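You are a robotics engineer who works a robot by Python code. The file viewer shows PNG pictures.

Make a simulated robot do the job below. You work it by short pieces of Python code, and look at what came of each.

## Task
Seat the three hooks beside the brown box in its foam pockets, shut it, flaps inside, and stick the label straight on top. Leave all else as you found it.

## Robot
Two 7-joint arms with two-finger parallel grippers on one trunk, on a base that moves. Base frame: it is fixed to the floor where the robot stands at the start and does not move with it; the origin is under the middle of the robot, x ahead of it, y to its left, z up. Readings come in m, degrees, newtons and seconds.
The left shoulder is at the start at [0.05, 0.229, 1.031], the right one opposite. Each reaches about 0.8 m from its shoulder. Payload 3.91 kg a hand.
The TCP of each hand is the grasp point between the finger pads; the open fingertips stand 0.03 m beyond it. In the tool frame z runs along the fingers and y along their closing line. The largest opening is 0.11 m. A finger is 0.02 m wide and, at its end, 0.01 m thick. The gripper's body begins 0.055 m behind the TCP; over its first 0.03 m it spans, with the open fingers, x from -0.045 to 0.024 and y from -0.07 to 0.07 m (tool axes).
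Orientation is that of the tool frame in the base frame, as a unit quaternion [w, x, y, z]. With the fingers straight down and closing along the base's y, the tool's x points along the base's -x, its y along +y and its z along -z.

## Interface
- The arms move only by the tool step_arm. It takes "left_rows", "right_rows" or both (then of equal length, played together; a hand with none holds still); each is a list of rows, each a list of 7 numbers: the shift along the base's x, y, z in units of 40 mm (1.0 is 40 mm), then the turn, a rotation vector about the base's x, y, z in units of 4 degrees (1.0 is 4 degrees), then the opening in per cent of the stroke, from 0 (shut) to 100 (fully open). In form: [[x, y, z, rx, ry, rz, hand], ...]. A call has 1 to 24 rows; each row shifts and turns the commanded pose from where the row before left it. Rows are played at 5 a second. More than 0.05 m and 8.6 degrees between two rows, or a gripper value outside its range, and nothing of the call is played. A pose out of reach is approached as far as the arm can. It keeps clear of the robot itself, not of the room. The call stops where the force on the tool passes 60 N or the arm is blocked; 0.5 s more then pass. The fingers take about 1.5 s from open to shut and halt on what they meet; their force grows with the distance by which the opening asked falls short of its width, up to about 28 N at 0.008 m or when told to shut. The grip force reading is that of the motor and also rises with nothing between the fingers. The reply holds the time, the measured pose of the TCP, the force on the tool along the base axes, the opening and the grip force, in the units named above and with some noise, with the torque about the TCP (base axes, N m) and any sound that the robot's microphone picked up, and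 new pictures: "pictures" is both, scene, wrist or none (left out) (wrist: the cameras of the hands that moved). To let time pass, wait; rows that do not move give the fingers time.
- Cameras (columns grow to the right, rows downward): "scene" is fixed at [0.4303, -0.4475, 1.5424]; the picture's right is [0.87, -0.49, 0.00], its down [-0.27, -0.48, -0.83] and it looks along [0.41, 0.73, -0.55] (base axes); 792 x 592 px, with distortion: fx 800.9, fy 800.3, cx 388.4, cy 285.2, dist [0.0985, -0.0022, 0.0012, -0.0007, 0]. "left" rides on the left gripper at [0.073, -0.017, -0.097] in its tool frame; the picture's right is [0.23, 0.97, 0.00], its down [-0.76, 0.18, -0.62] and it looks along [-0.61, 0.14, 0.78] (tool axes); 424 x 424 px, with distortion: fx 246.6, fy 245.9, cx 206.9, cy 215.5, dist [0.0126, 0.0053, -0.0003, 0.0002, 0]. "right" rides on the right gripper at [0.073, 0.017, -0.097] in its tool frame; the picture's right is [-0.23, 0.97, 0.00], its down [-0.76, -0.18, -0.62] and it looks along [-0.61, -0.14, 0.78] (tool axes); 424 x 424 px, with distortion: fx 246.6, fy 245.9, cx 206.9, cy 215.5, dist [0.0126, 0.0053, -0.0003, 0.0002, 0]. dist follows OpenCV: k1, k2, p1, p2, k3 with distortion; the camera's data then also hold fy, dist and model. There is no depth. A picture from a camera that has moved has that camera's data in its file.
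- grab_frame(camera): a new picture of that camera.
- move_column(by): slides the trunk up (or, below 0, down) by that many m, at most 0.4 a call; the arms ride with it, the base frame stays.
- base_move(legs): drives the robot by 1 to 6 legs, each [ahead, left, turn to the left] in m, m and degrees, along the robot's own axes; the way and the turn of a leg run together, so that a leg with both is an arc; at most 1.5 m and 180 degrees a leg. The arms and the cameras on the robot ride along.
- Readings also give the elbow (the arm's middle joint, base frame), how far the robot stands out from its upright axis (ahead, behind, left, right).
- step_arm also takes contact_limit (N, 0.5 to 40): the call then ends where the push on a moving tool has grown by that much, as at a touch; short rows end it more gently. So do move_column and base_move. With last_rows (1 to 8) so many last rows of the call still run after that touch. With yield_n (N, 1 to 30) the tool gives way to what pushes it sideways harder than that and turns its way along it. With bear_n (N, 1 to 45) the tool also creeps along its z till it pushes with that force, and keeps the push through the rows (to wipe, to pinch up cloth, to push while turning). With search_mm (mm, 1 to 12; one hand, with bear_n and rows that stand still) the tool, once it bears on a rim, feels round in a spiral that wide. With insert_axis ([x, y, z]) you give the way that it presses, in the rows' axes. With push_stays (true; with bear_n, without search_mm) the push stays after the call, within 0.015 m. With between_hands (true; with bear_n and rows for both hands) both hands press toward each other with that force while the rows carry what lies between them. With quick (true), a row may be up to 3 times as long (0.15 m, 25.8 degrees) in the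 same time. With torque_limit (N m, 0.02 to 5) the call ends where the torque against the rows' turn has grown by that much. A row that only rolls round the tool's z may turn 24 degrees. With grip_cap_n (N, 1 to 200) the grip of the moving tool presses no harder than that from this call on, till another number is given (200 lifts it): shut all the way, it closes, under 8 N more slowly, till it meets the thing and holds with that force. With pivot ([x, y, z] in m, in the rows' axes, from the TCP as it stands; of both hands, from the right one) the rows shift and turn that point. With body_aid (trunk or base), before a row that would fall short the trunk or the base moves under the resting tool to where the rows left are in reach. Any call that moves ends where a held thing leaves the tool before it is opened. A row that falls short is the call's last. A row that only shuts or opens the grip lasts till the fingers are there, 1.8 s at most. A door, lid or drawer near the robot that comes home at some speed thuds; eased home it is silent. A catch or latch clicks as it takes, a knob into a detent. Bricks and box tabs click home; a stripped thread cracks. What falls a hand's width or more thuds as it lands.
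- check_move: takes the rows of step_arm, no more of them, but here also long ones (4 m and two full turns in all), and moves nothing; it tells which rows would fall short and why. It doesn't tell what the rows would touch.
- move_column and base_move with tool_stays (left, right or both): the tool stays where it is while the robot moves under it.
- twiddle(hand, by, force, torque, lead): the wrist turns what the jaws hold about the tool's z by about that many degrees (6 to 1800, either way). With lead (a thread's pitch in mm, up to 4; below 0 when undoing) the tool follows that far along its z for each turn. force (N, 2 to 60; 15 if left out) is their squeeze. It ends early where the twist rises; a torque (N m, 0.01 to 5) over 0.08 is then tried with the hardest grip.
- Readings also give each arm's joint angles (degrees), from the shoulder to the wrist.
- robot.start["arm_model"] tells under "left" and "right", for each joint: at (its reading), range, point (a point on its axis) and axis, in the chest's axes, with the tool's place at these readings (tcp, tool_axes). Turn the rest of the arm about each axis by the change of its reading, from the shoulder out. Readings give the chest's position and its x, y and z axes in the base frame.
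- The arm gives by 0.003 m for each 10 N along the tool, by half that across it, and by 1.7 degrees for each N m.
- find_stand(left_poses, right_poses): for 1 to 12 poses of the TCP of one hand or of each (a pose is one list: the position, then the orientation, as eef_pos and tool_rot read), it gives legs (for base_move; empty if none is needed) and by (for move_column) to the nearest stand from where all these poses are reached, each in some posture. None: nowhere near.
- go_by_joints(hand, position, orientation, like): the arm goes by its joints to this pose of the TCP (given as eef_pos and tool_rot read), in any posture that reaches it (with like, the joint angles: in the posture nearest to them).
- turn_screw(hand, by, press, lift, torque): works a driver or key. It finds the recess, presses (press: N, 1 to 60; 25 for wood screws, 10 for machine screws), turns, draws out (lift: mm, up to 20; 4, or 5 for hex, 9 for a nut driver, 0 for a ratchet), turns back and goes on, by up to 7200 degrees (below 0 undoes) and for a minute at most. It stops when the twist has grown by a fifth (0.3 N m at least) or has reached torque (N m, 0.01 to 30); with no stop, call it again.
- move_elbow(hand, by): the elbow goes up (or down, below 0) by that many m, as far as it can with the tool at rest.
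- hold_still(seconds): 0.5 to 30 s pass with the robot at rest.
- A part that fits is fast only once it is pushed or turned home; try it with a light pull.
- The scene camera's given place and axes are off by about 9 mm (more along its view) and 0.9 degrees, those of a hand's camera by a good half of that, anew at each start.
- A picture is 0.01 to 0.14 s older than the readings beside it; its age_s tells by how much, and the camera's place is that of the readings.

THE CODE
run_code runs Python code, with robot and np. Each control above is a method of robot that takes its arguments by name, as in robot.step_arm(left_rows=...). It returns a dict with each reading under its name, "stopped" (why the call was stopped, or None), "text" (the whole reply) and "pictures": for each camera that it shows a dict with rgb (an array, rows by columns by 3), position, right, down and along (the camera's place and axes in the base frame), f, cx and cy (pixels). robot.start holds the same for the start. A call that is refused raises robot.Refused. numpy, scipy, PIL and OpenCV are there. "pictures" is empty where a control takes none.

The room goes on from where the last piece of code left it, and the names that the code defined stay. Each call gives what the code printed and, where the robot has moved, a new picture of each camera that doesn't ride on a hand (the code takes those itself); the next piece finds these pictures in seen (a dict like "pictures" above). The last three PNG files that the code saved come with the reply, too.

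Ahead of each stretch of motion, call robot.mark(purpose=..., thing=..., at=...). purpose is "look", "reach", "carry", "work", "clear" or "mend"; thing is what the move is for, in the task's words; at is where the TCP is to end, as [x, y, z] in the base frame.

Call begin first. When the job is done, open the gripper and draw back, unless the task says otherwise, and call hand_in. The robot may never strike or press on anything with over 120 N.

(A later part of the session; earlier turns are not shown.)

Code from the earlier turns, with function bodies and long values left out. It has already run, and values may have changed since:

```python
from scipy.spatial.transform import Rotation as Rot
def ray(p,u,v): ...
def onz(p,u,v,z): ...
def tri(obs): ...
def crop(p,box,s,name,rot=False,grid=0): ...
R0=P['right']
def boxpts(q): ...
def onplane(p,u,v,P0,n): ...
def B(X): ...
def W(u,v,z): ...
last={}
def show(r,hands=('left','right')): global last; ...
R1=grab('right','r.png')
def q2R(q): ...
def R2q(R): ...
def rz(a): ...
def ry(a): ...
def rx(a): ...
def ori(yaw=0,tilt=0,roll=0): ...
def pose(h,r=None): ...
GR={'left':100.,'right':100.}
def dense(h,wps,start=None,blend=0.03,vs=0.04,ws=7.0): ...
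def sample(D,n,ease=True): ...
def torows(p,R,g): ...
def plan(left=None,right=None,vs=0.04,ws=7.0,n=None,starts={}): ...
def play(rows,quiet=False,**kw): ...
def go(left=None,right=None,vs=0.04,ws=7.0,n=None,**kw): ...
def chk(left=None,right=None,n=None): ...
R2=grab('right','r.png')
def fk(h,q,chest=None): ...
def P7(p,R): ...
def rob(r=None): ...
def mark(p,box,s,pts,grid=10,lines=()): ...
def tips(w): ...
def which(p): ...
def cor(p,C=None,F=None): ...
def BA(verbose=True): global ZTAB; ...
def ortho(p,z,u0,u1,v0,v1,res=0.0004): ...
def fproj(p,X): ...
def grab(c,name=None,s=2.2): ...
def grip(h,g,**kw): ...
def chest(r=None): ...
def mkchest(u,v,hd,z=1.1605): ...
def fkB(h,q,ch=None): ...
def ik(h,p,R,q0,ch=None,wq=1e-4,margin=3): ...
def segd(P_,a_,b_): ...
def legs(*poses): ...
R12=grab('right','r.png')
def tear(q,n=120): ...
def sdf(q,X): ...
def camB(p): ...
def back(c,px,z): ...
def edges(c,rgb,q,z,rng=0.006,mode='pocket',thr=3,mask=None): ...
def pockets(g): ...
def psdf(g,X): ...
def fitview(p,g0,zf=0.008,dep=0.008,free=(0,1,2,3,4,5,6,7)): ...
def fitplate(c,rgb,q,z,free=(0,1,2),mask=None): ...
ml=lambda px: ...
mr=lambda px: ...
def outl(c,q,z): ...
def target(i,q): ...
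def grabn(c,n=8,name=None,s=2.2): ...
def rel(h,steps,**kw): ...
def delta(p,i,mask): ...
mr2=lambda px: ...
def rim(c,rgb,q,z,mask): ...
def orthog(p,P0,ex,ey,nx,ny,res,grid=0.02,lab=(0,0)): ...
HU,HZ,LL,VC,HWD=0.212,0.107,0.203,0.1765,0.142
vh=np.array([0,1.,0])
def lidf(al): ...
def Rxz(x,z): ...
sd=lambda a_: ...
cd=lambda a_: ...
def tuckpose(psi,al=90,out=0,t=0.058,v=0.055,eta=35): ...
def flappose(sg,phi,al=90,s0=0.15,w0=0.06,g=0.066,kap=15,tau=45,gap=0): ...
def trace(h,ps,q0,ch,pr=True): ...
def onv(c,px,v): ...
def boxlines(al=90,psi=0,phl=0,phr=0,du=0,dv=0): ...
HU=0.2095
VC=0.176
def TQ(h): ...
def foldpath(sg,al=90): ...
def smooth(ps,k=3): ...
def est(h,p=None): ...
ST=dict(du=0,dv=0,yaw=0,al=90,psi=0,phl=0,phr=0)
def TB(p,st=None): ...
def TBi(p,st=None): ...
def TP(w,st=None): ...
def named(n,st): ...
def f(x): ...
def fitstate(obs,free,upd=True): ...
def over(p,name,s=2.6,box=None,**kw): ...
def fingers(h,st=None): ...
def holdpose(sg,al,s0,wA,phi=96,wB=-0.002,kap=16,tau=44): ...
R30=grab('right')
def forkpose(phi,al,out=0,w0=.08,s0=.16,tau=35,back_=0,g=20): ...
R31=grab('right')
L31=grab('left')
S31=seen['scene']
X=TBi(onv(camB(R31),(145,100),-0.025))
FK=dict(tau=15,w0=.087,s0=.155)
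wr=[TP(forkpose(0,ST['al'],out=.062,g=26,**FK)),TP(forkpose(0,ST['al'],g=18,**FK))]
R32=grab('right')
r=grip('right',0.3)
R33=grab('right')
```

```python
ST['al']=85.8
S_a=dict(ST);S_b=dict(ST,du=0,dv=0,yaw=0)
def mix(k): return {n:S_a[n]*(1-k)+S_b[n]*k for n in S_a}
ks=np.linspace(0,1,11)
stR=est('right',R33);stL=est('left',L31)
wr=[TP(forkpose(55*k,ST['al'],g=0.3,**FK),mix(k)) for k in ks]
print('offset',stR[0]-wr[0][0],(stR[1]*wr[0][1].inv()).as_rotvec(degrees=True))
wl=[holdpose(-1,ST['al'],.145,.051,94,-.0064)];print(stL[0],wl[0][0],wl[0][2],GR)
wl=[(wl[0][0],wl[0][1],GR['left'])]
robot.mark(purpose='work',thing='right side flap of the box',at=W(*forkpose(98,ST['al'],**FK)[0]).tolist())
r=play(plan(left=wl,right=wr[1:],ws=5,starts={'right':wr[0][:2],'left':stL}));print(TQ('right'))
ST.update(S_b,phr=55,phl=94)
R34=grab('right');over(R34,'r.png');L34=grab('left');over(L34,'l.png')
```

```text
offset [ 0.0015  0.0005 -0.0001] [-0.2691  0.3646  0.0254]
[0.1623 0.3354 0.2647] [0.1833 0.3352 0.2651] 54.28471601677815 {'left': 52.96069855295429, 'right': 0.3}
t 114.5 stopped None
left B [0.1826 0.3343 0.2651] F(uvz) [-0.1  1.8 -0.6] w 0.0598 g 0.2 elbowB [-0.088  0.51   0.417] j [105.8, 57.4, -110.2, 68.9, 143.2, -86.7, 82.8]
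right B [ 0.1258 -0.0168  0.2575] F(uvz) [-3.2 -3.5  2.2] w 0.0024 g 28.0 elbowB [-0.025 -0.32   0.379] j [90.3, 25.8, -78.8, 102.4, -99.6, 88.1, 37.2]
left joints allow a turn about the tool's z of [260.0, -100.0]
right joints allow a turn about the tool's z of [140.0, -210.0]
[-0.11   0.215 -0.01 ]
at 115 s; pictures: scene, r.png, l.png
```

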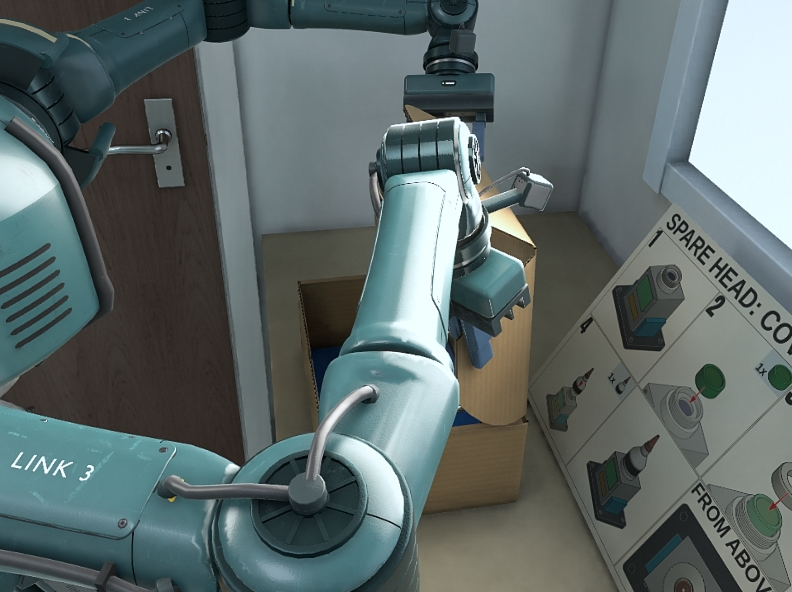

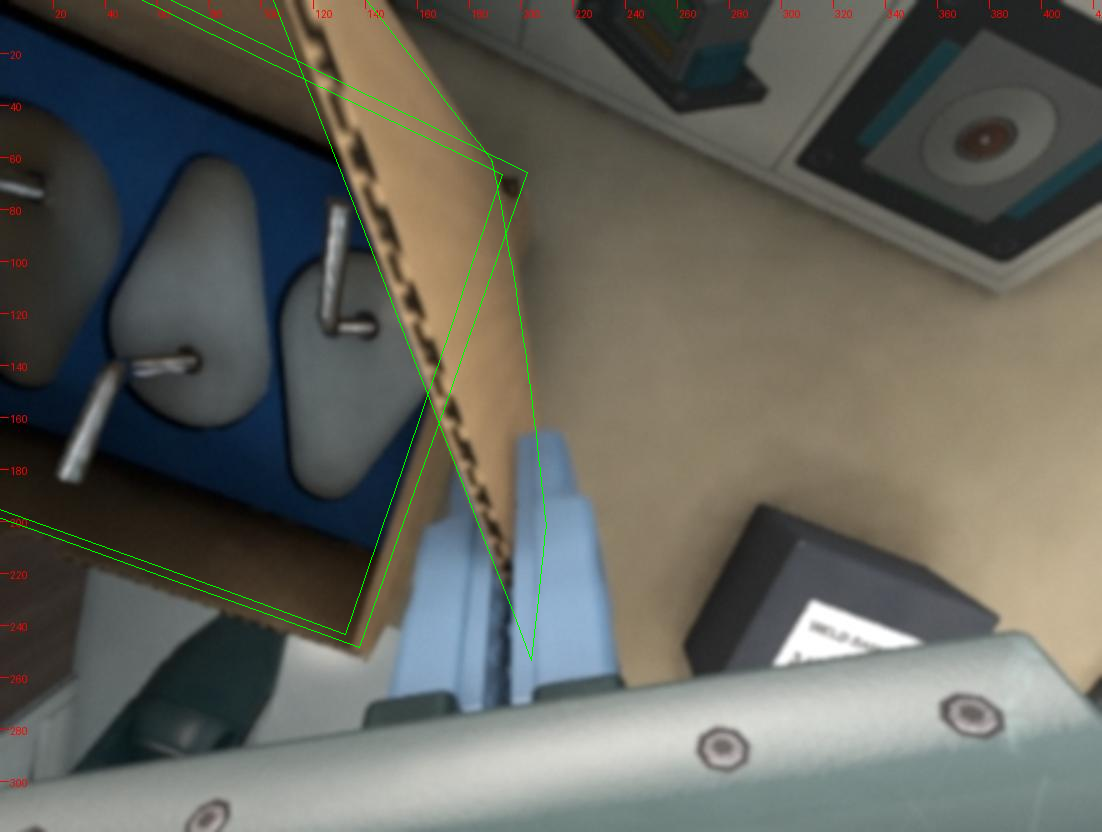

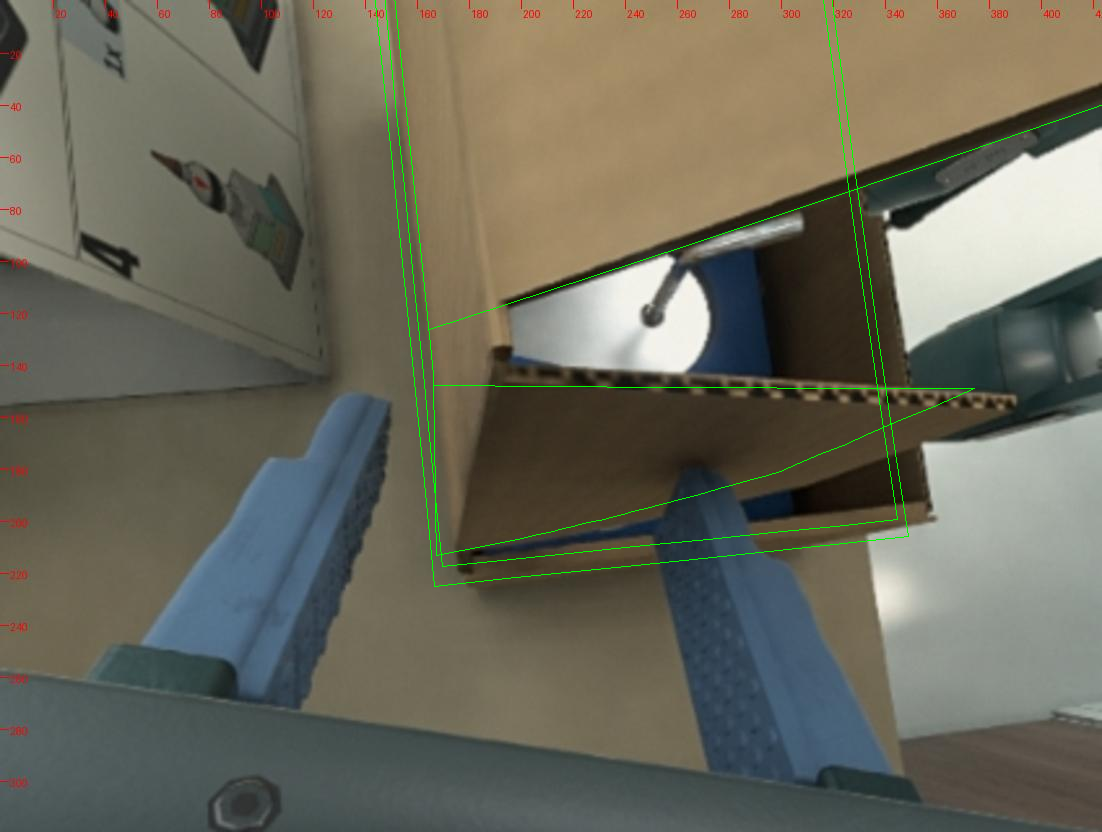

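```python
S34=seen['scene']
fitstate([(S34,{'fft':(297.5,282),'nbt':(529,422),'nbb':(518,500),'lidR':(535,246)}),(L34,{'fbt':(175,221),'fft':(359,199),'lidL':(193,135),'flapL1':(390,154)}),(R34,{'nft':(140,253),'nbt':(202,70)})],['du','dv','yaw','al','phl']);fingers('left')
pc,Rc=est('right',R34);s_,w_=lidf(ST['al']);ax=rz(ST['yaw']).apply(s_);C=named('lidR',ST)
d=TBi(pc)-[HU,VC-HWD,HZ];ph0=np.degrees(np.arctan2(d@w_,-d[1]));print('phi',ph0,'w',np.hypot(d@w_,d[1]),'s',d@s_)
wr=[(C+Rot.from_rotvec(-ax*np.radians(a_)).apply(pc-C),Rot.from_rotvec(-ax*np.radians(a_))*Rc) for a_ in np.linspace(0,97-ph0,9)[1:]]
wl=[TP(holdpose(-1,ST['al'],.146,.046,96,-.004))]
chk(right=wr)
r=play(plan(left=wl,right=wr,ws=5,starts={'right':(pc,Rc),'left':est('left',L34)}));print(TQ('right'))
ST.update(phr=97,phl=96)
R35=grab('right');over(R35,'r.png');L35=grab('left');over(L35,'l.png')
```

```text
{'du': -0.0074, 'dv': -0.0037, 'yaw': 1.2591, 'al': 86.6503, 'phl': 89.7651} [ 0.5 -0.7  0.9  0.9  1.4  0.4 -0.9  1.6  1.5  1.6 -2.3  0.8 -0.4  0.3  4.1 -0.2  1.5 -0.2  0.1  0.9]
left 1 s 0.1443 w 0.0432 v 0.3194
left -1 s 0.1453 w -0.0138 v 0.3014
phi 55.80806753837264 w 0.08479289400469907 s 0.15490398952072573
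every row is in reach
t 117.1 stopped None
left B [0.1761 0.3333 0.266 ] F(uvz) [-1.1  1.9  0.1] w 0.0543 g 0.1 elbowB [-0.095  0.514  0.418] j [106.1, 58.9, -110.1, 71.4, 143.4, -85.6, 85.3]
right B [0.1118 0.0412 0.2569] F(uvz) [-1.2 -3.1  2.1] w 0.0024 g 28.2 elbowB [-0.004 -0.242  0.388] j [92.0, 10.9, -81.1, 97.4, -105.7, 98.1, 87.1]
left joints allow a turn about the tool's z of [270.0, -90.0]
right joints allow a turn about the tool's z of [90.0, -260.0]
[ 0.12   0.225 -0.06 ]
at 117 s; pictures: scene, r.png, l.png
```

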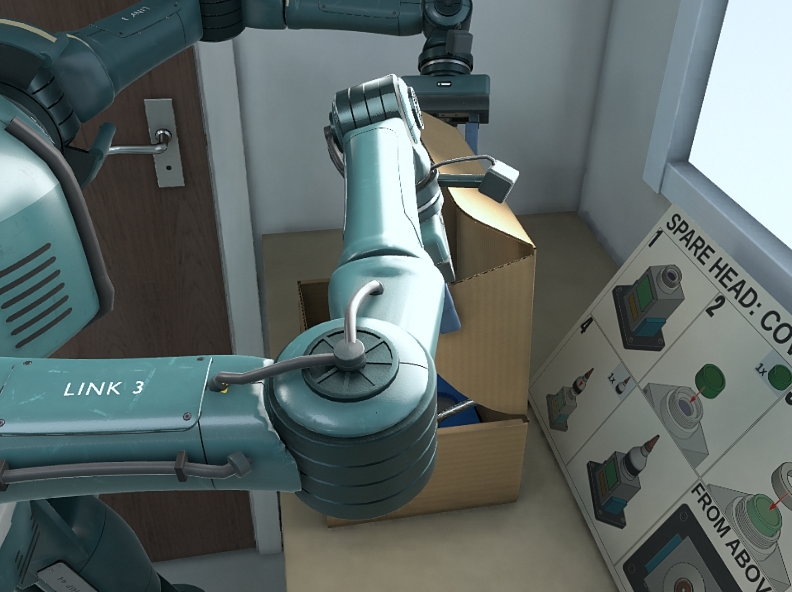

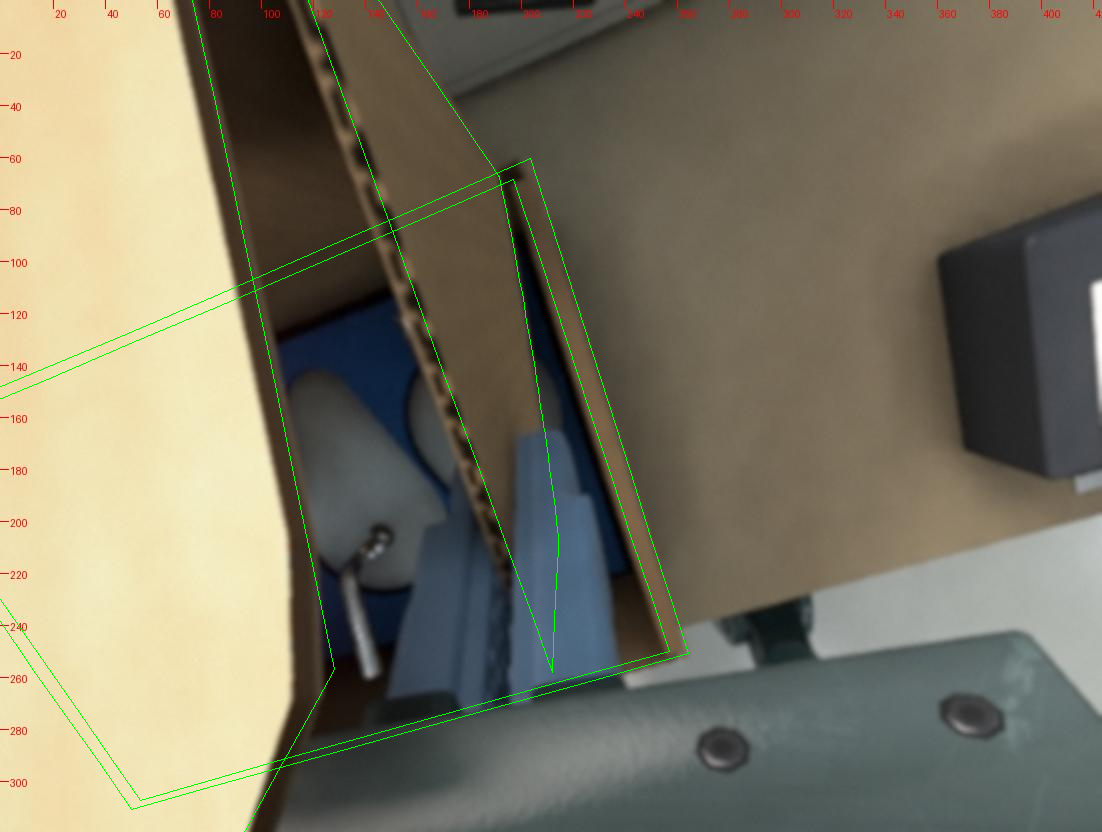

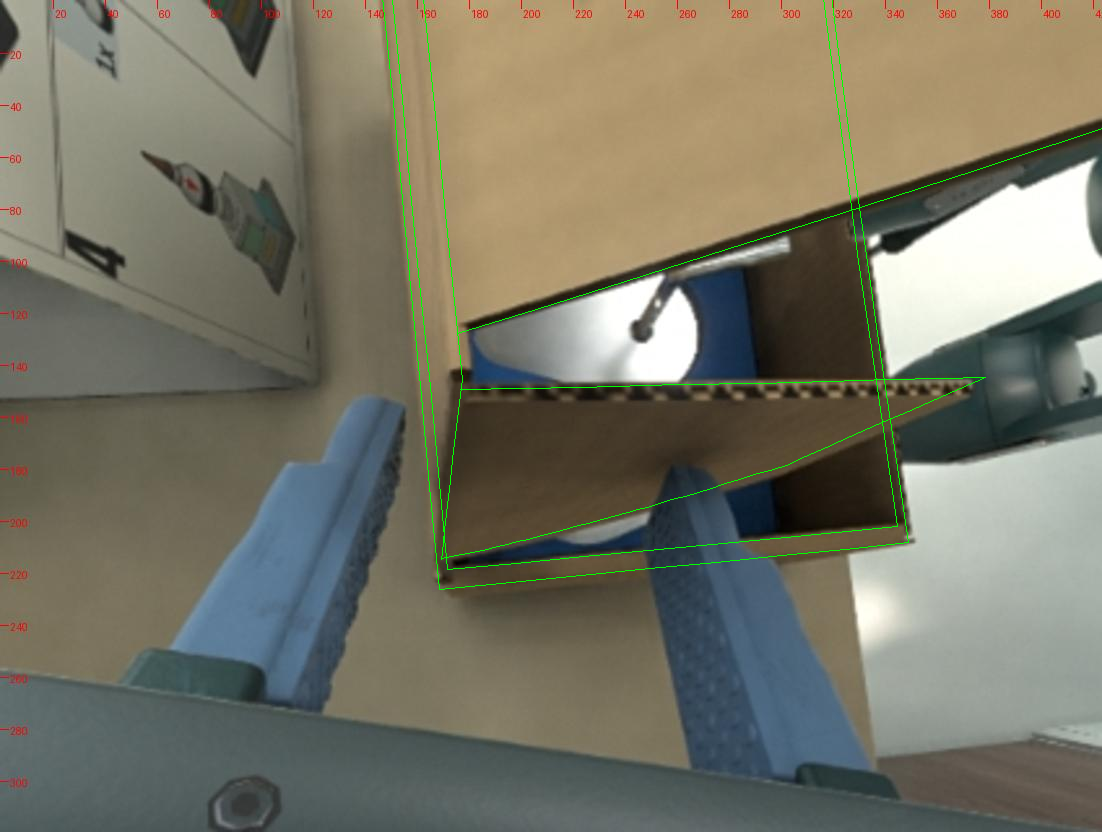

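```python
def swing(st0,d,n=8):
    Hh=TB([HU,VC,HZ]);ax=rz(ST['yaw']).apply(vh);p,R=st0
    return [(Hh+Rot.from_rotvec(-ax*np.radians(a_)).apply(p-Hh),Rot.from_rotvec(-ax*np.radians(a_))*R) for a_ in np.linspace(0,d,n+1)[1:]]
ST.update(du=-0.0085,dv=-0.003,al=87)
sR=est('right',R35);sL=est('left',L35)
chk(left=swing(sL,44),right=swing(sR,44))
robot.mark(purpose='work',thing='lid of the box',at=W(*swing(sR,44)[-1][0]).tolist())
r=play(plan(left=swing(sL,23),right=swing(sR,23),ws=4,starts={'right':sR,'left':sL}));print(TQ('right'),r['stands out'])
ST['al']-=23
R36=grab('right');over(R36,'r.png');L36=grab('left');over(L36,'l.png')
```

```text
every row is in reach
t 118.8 stopped None
left B [0.1152 0.3333 0.2439] F(uvz) [ 0.4  2.6 -0.1] w 0.0543 g 0.7 elbowB [-0.196  0.568  0.39 ] j [107.5, 80.9, -108.1, 103.4, 129.0, -63.2, 81.2]
right B [0.0599 0.0406 0.2091] F(uvz) [-2.8 -1.7  4.5] w 0.0024 g 28.2 elbowB [-0.002 -0.249  0.368] j [89.1, 12.0, -94.0, 121.1, -132.9, 99.1, 110.3]
left joints allow a turn about the tool's z of [250.0, -90.0]
right joints allow a turn about the tool's z of [80.0, -320.0]
[ 0.016 -0.015 -0.01 ] [0.488, 0.295, 0.591, 0.333]
at 119 s; pictures: scene, r.png, l.png
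```

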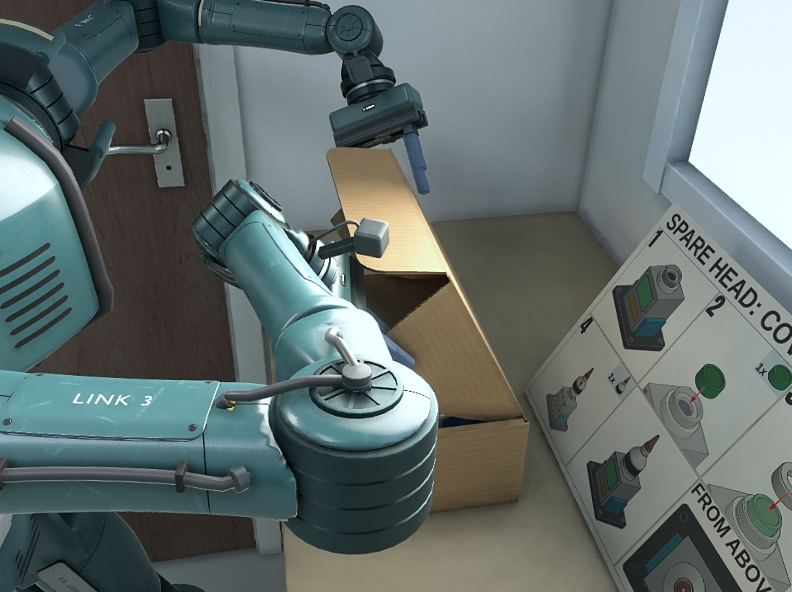

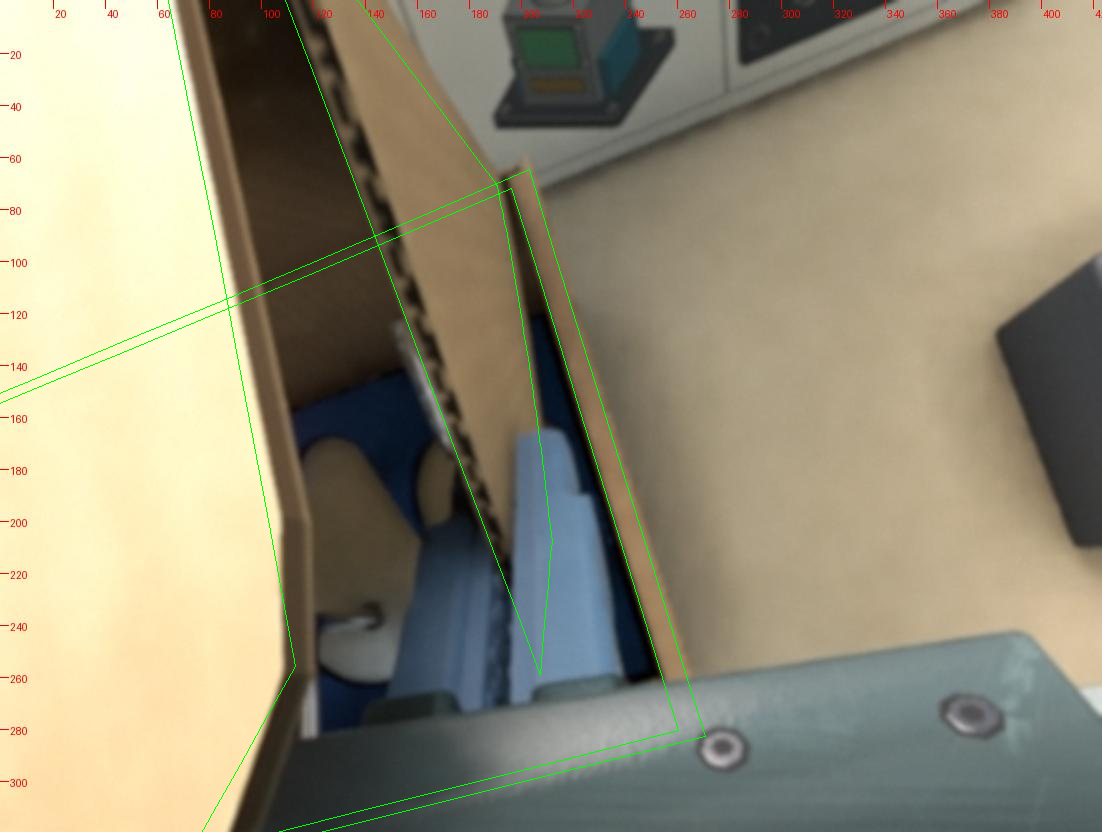

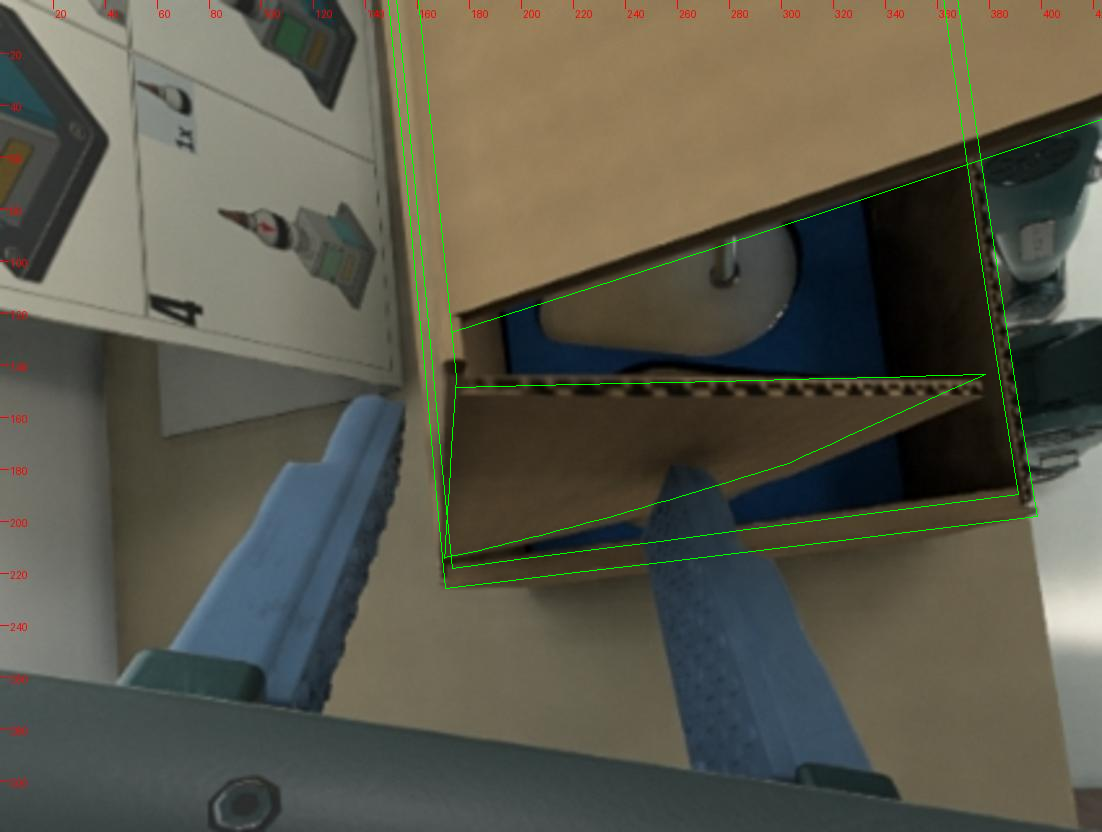

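```python
wl=swing(sL,44,44)[22:];wr=swing(sR,44,44)[22:]
r=play(plan(left=wl[1:],right=wr[1:],ws=4,starts={'right':wr[0],'left':wl[0]}));print(TQ('right'),r['stands out'])
ST['al']=43
R37=grab('right');over(R37,'r.png');L37=grab('left');over(L37,'l.png');fingers('left');fingers('right')
```

```text
t 120.7 stopped None
left B [0.0722 0.3304 0.2056] F(uvz) [-1.1  3.2 -0.5] w 0.054 g 0.7 elbowB [-0.277  0.582  0.356] j [107.5, 97.1, -116.1, 121.5, 118.3, -42.1, 68.2]
right B [0.0341 0.0403 0.1504] F(uvz) [-1.9 -1.6  2.3] w 0.0024 g 28.3 elbowB [ 0.003 -0.186  0.378] j [92.6, -0.7, -121.4, 125.0, -155.0, 105.3, 138.5]
left joints allow a turn about the tool's z of [240.0, -100.0]
right joints allow a turn about the tool's z of [40.0, -100.0]
[ 0.161 -0.005  0.06 ] [0.44, 0.295, 0.6, 0.295]
left 1 s 0.1447 w 0.0469 v 0.3151
left -1 s 0.1449 w -0.0050 v 0.3001
right 1 s 0.1281 w 0.0663 v 0.0416
right -1 s 0.1281 w 0.0659 v 0.0439
at 121 s; pictures: scene, r.png, l.png
```

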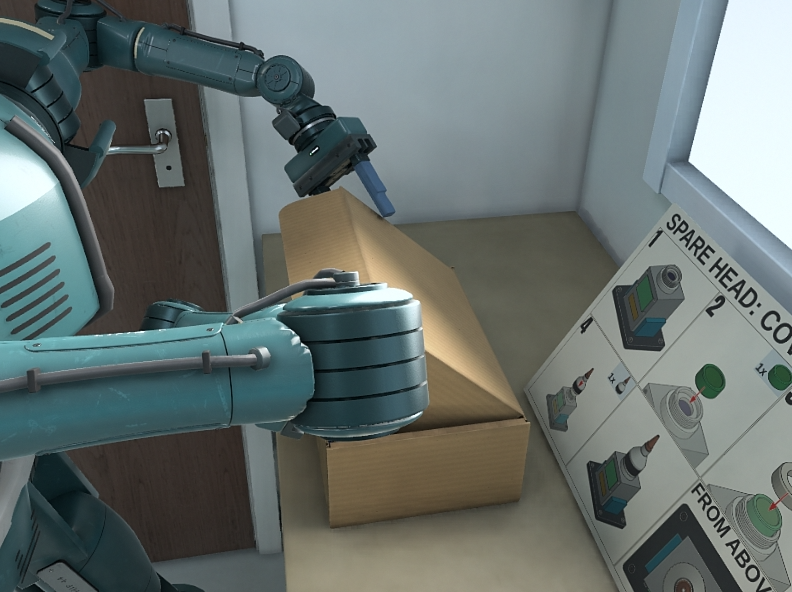

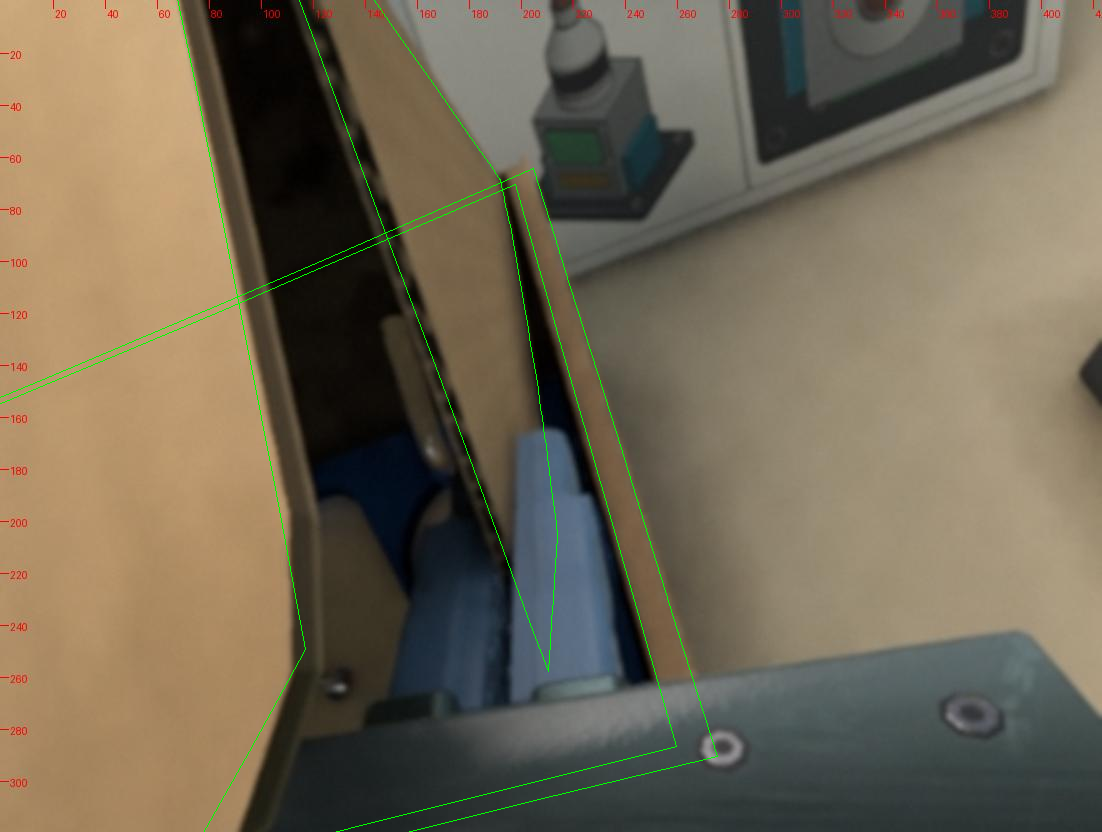

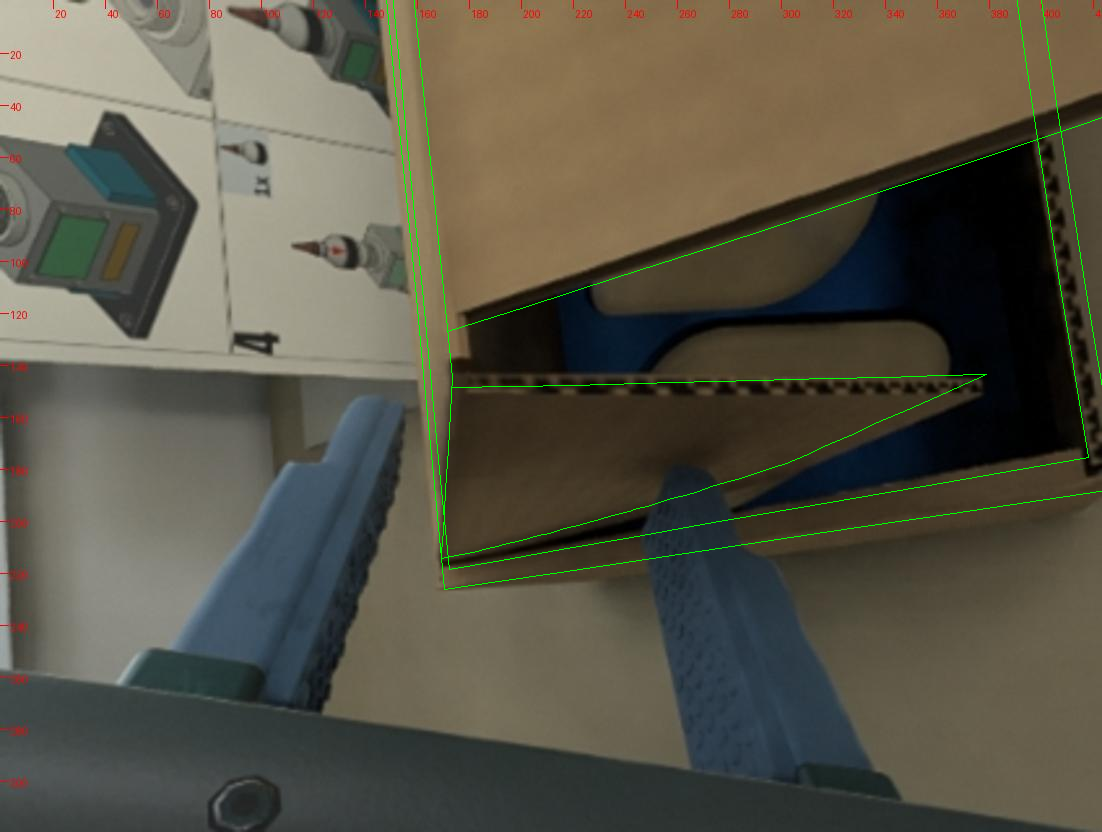

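```python
def Bpose(al,s0,wB,vB,kap,tau=44,g=0.054):
    sg=-1;s,w=lidf(al);e=sg*vh*cd(kap)+w*sd(kap);z=e*sd(tau)-s*cd(tau);x=e*cd(tau)+s*sd(tau);yA=w*cd(kap)-sg*vh*sd(kap)
    return np.array([HU,vB,HZ])+s0*s+wB*w-.01*x-.03*z+g/2*yA,Rxz(x,z)
ST.update(du=-0.0075,dv=-0.0035,al=42.7)
wl=[TP(Bpose(ST['al'],*a_)) for a_ in ((.152,-.012,.293,40),(.16,-.018,.281,65),(.166,-.016,.262,85),(.17,-.009,.238,90,43),(.17,-.002,.234,90,42.7))]
q=trace('left',wl,last['left_joint angles'],chest());chk(left=wl)
robot.mark(purpose='reach',thing='lid of the box',at=W(*wl[-1][0]).tolist())
r=play(plan(left=wl,vs=0.012,starts={'left':est('left',L37)}));show(r);print(r['stands out'])
ST.update(phl=88)
R38=grab('right');over(R38,'r.png');L38=grab('left');over(L38,'l.png');fingers('left')
```

```text
[0.082 0.328 0.227] [ 113.   87. -112.  117.  112.  -61.   65.] err 0.000 elb [-0.22  0.58  0.38] d 0.353
   [0.092 0.314 0.249] [ 117.   74. -111.  114.  107.  -76.   60.] err 0.000 elb [-0.16  0.56  0.42] d 0.368
   [0.095 0.288 0.26 ] [ 119.   61. -112.  113.  104.  -84.   57.] err 0.000 elb [-0.12  0.52  0.45] d 0.370
   [0.089 0.261 0.26 ] [ 120.   56. -112.  115.  102.  -84.   60.] err 0.000 elb [-0.1   0.51  0.46] d 0.361
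   [0.084 0.257 0.254] [ 119.   56. -112.  117.  101.  -83.   62.] err 0.000 elb [-0.1   0.51  0.46] d 0.354
every row is in reach
t 123.9 stopped None
left B [0.0808 0.2567 0.2541] F(uvz) [-0.4 -0.3 -0.6] w 0.0538 g 0.1 elbowB [-0.093  0.51   0.45 ] j [116.4, 57.0, -108.1, 116.8, 100.6, -85.3, 62.6]
left joints allow a turn about the tool's z of [230.0, -110.0]
t 123.9 stopped None
left B [0.0808 0.2567 0.2541] F(uvz) [-0.4 -0.3 -0.6] w 0.0538 g 0.1 elbowB [-0.093  0.51   0.45 ] j [116.4, 57.0, -108.1, 116.8, 100.6, -85.3, 62.6]
right B [0.0335 0.039  0.1505] F(uvz) [-2.1 -1.8  2.4] w 0.0024 g 27.9 elbowB [ 0.006 -0.183  0.377] j [92.6, -0.8, -121.6, 125.0, -155.1, 105.4, 138.4]
left joints allow a turn about the tool's z of [230.0, -110.0]
[0.453, 0.295, 0.545, 0.295]
left 1 s 0.1719 w -0.0007 v 0.2877
left -1 s 0.1720 w -0.0010 v 0.2339
at 124 s; pictures: scene, r.png, l.png
```

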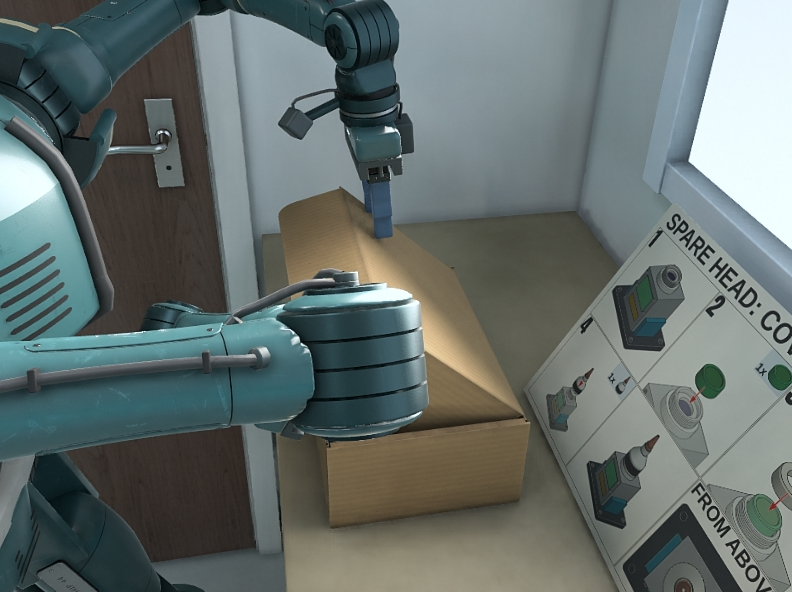

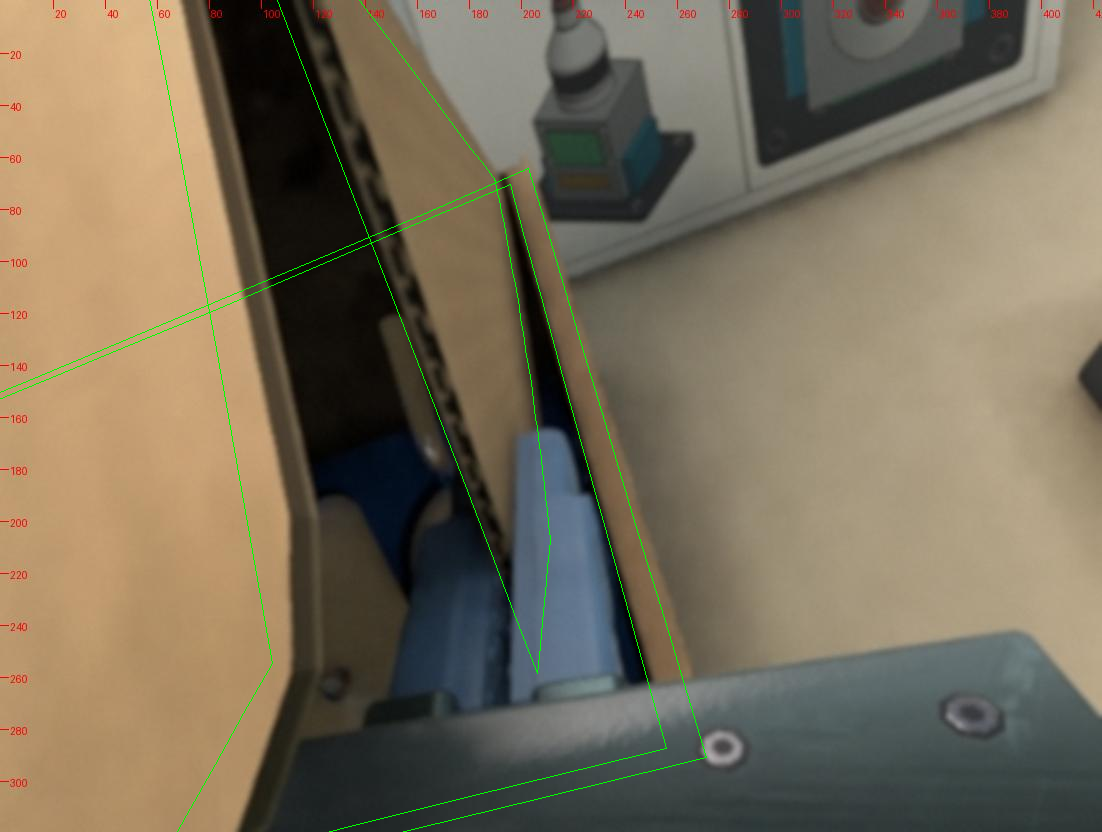

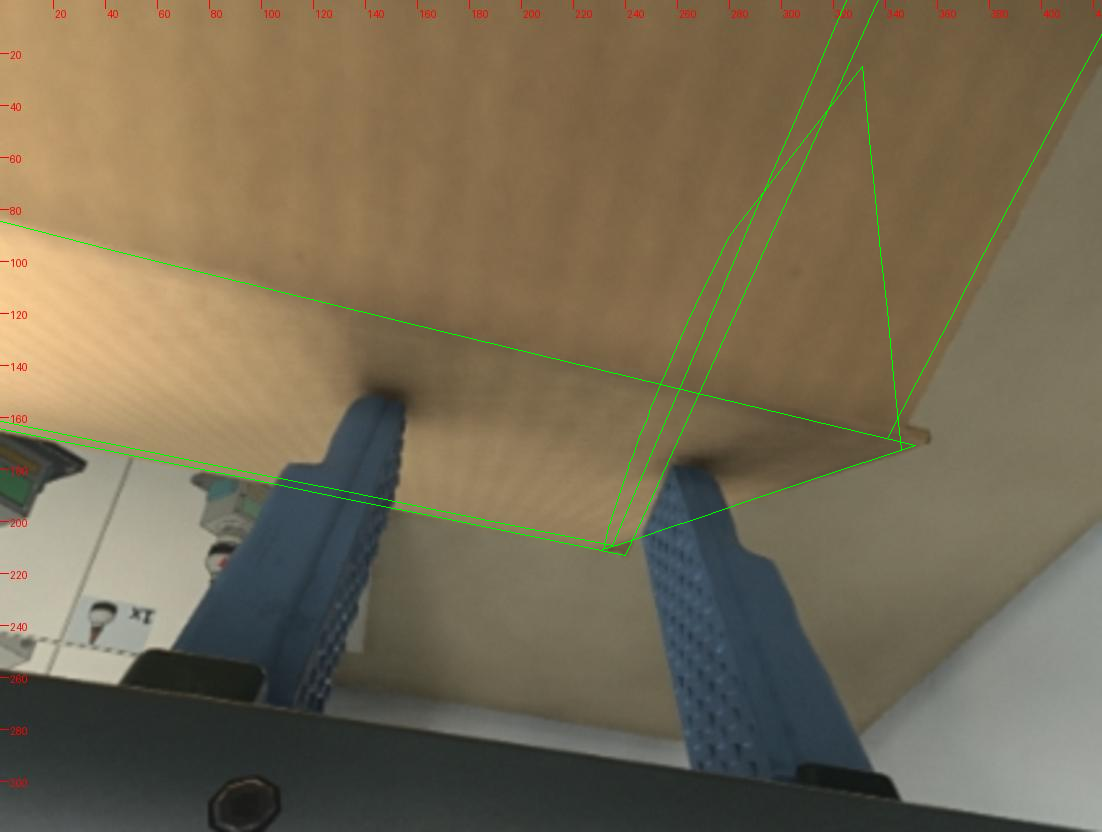

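```python
for n,obs in (('near left',[(R1,33,95),(R12,108,72)]),('far left',[(R1,83.5,174.5),(R2,296,72),(R12,137.5,146)]),('far right',[(R1,39,186),(R2,238,105),(R12,97,154.5)]),('near right',[(R12,59.5,83.5),(R2,194,2.5),(R0,132.5,263.5)]),('near left2',[(R0,194,266.5),(R1,33,95),(R12,108,72)]),('top front right',[(R2,193.5,47),(R12,61,109.5)]),('top front left',[(R1,66,118),(R12,131,93)]),('bar left',[(R1,57,116),(R12,123.5,90.5)]),('bar right',[(R2,198,38),(R12,65,104),(R0,124,276)]),('base front left',[(R1,84,104),(R12,138.5,84),(R0,205,245)])):
    X,e=tri([(camB(p),u_,v_) for p,u_,v_ in obs]);print(n,X,np.round(e,4))
crop(R0,(100,220,230,300),9,'a.png',grid=10);crop(R12,(45,60,160,180),8,'b.png',grid=10);crop(R2,(180,0,330,140),7,'c.png',grid=10)
```

```text
near left [-0.0177 -0.1901  0.0558] [0.0004 0.0004]
far left [ 0.0956 -0.1839  0.0648] [0.0006 0.0005 0.001 ]
far right [ 0.0975 -0.2601  0.0655] [0.0007 0.0001 0.0006]
near right [-0.0168 -0.2633  0.064 ] [0.0006 0.0019 0.0014]
near left2 [-0.0182 -0.1869  0.062 ] [0.0003 0.0008 0.001 ]
top front right [ 0.0165 -0.2806  0.0657] [0.0001 0.0001]
top front left [ 0.0164 -0.1684  0.0521] [0.0011 0.0011]
bar left [ 0.0112 -0.1786  0.0521] [0.0013 0.0013]
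bar right [ 0.0113 -0.2742  0.0619] [0.002  0.0017 0.0034]
base front left [ 0.0153 -0.1681 -0.0115] [0.0012 0.0016 0.0005]
at 124 s; pictures: a.png, b.png, c.png
```

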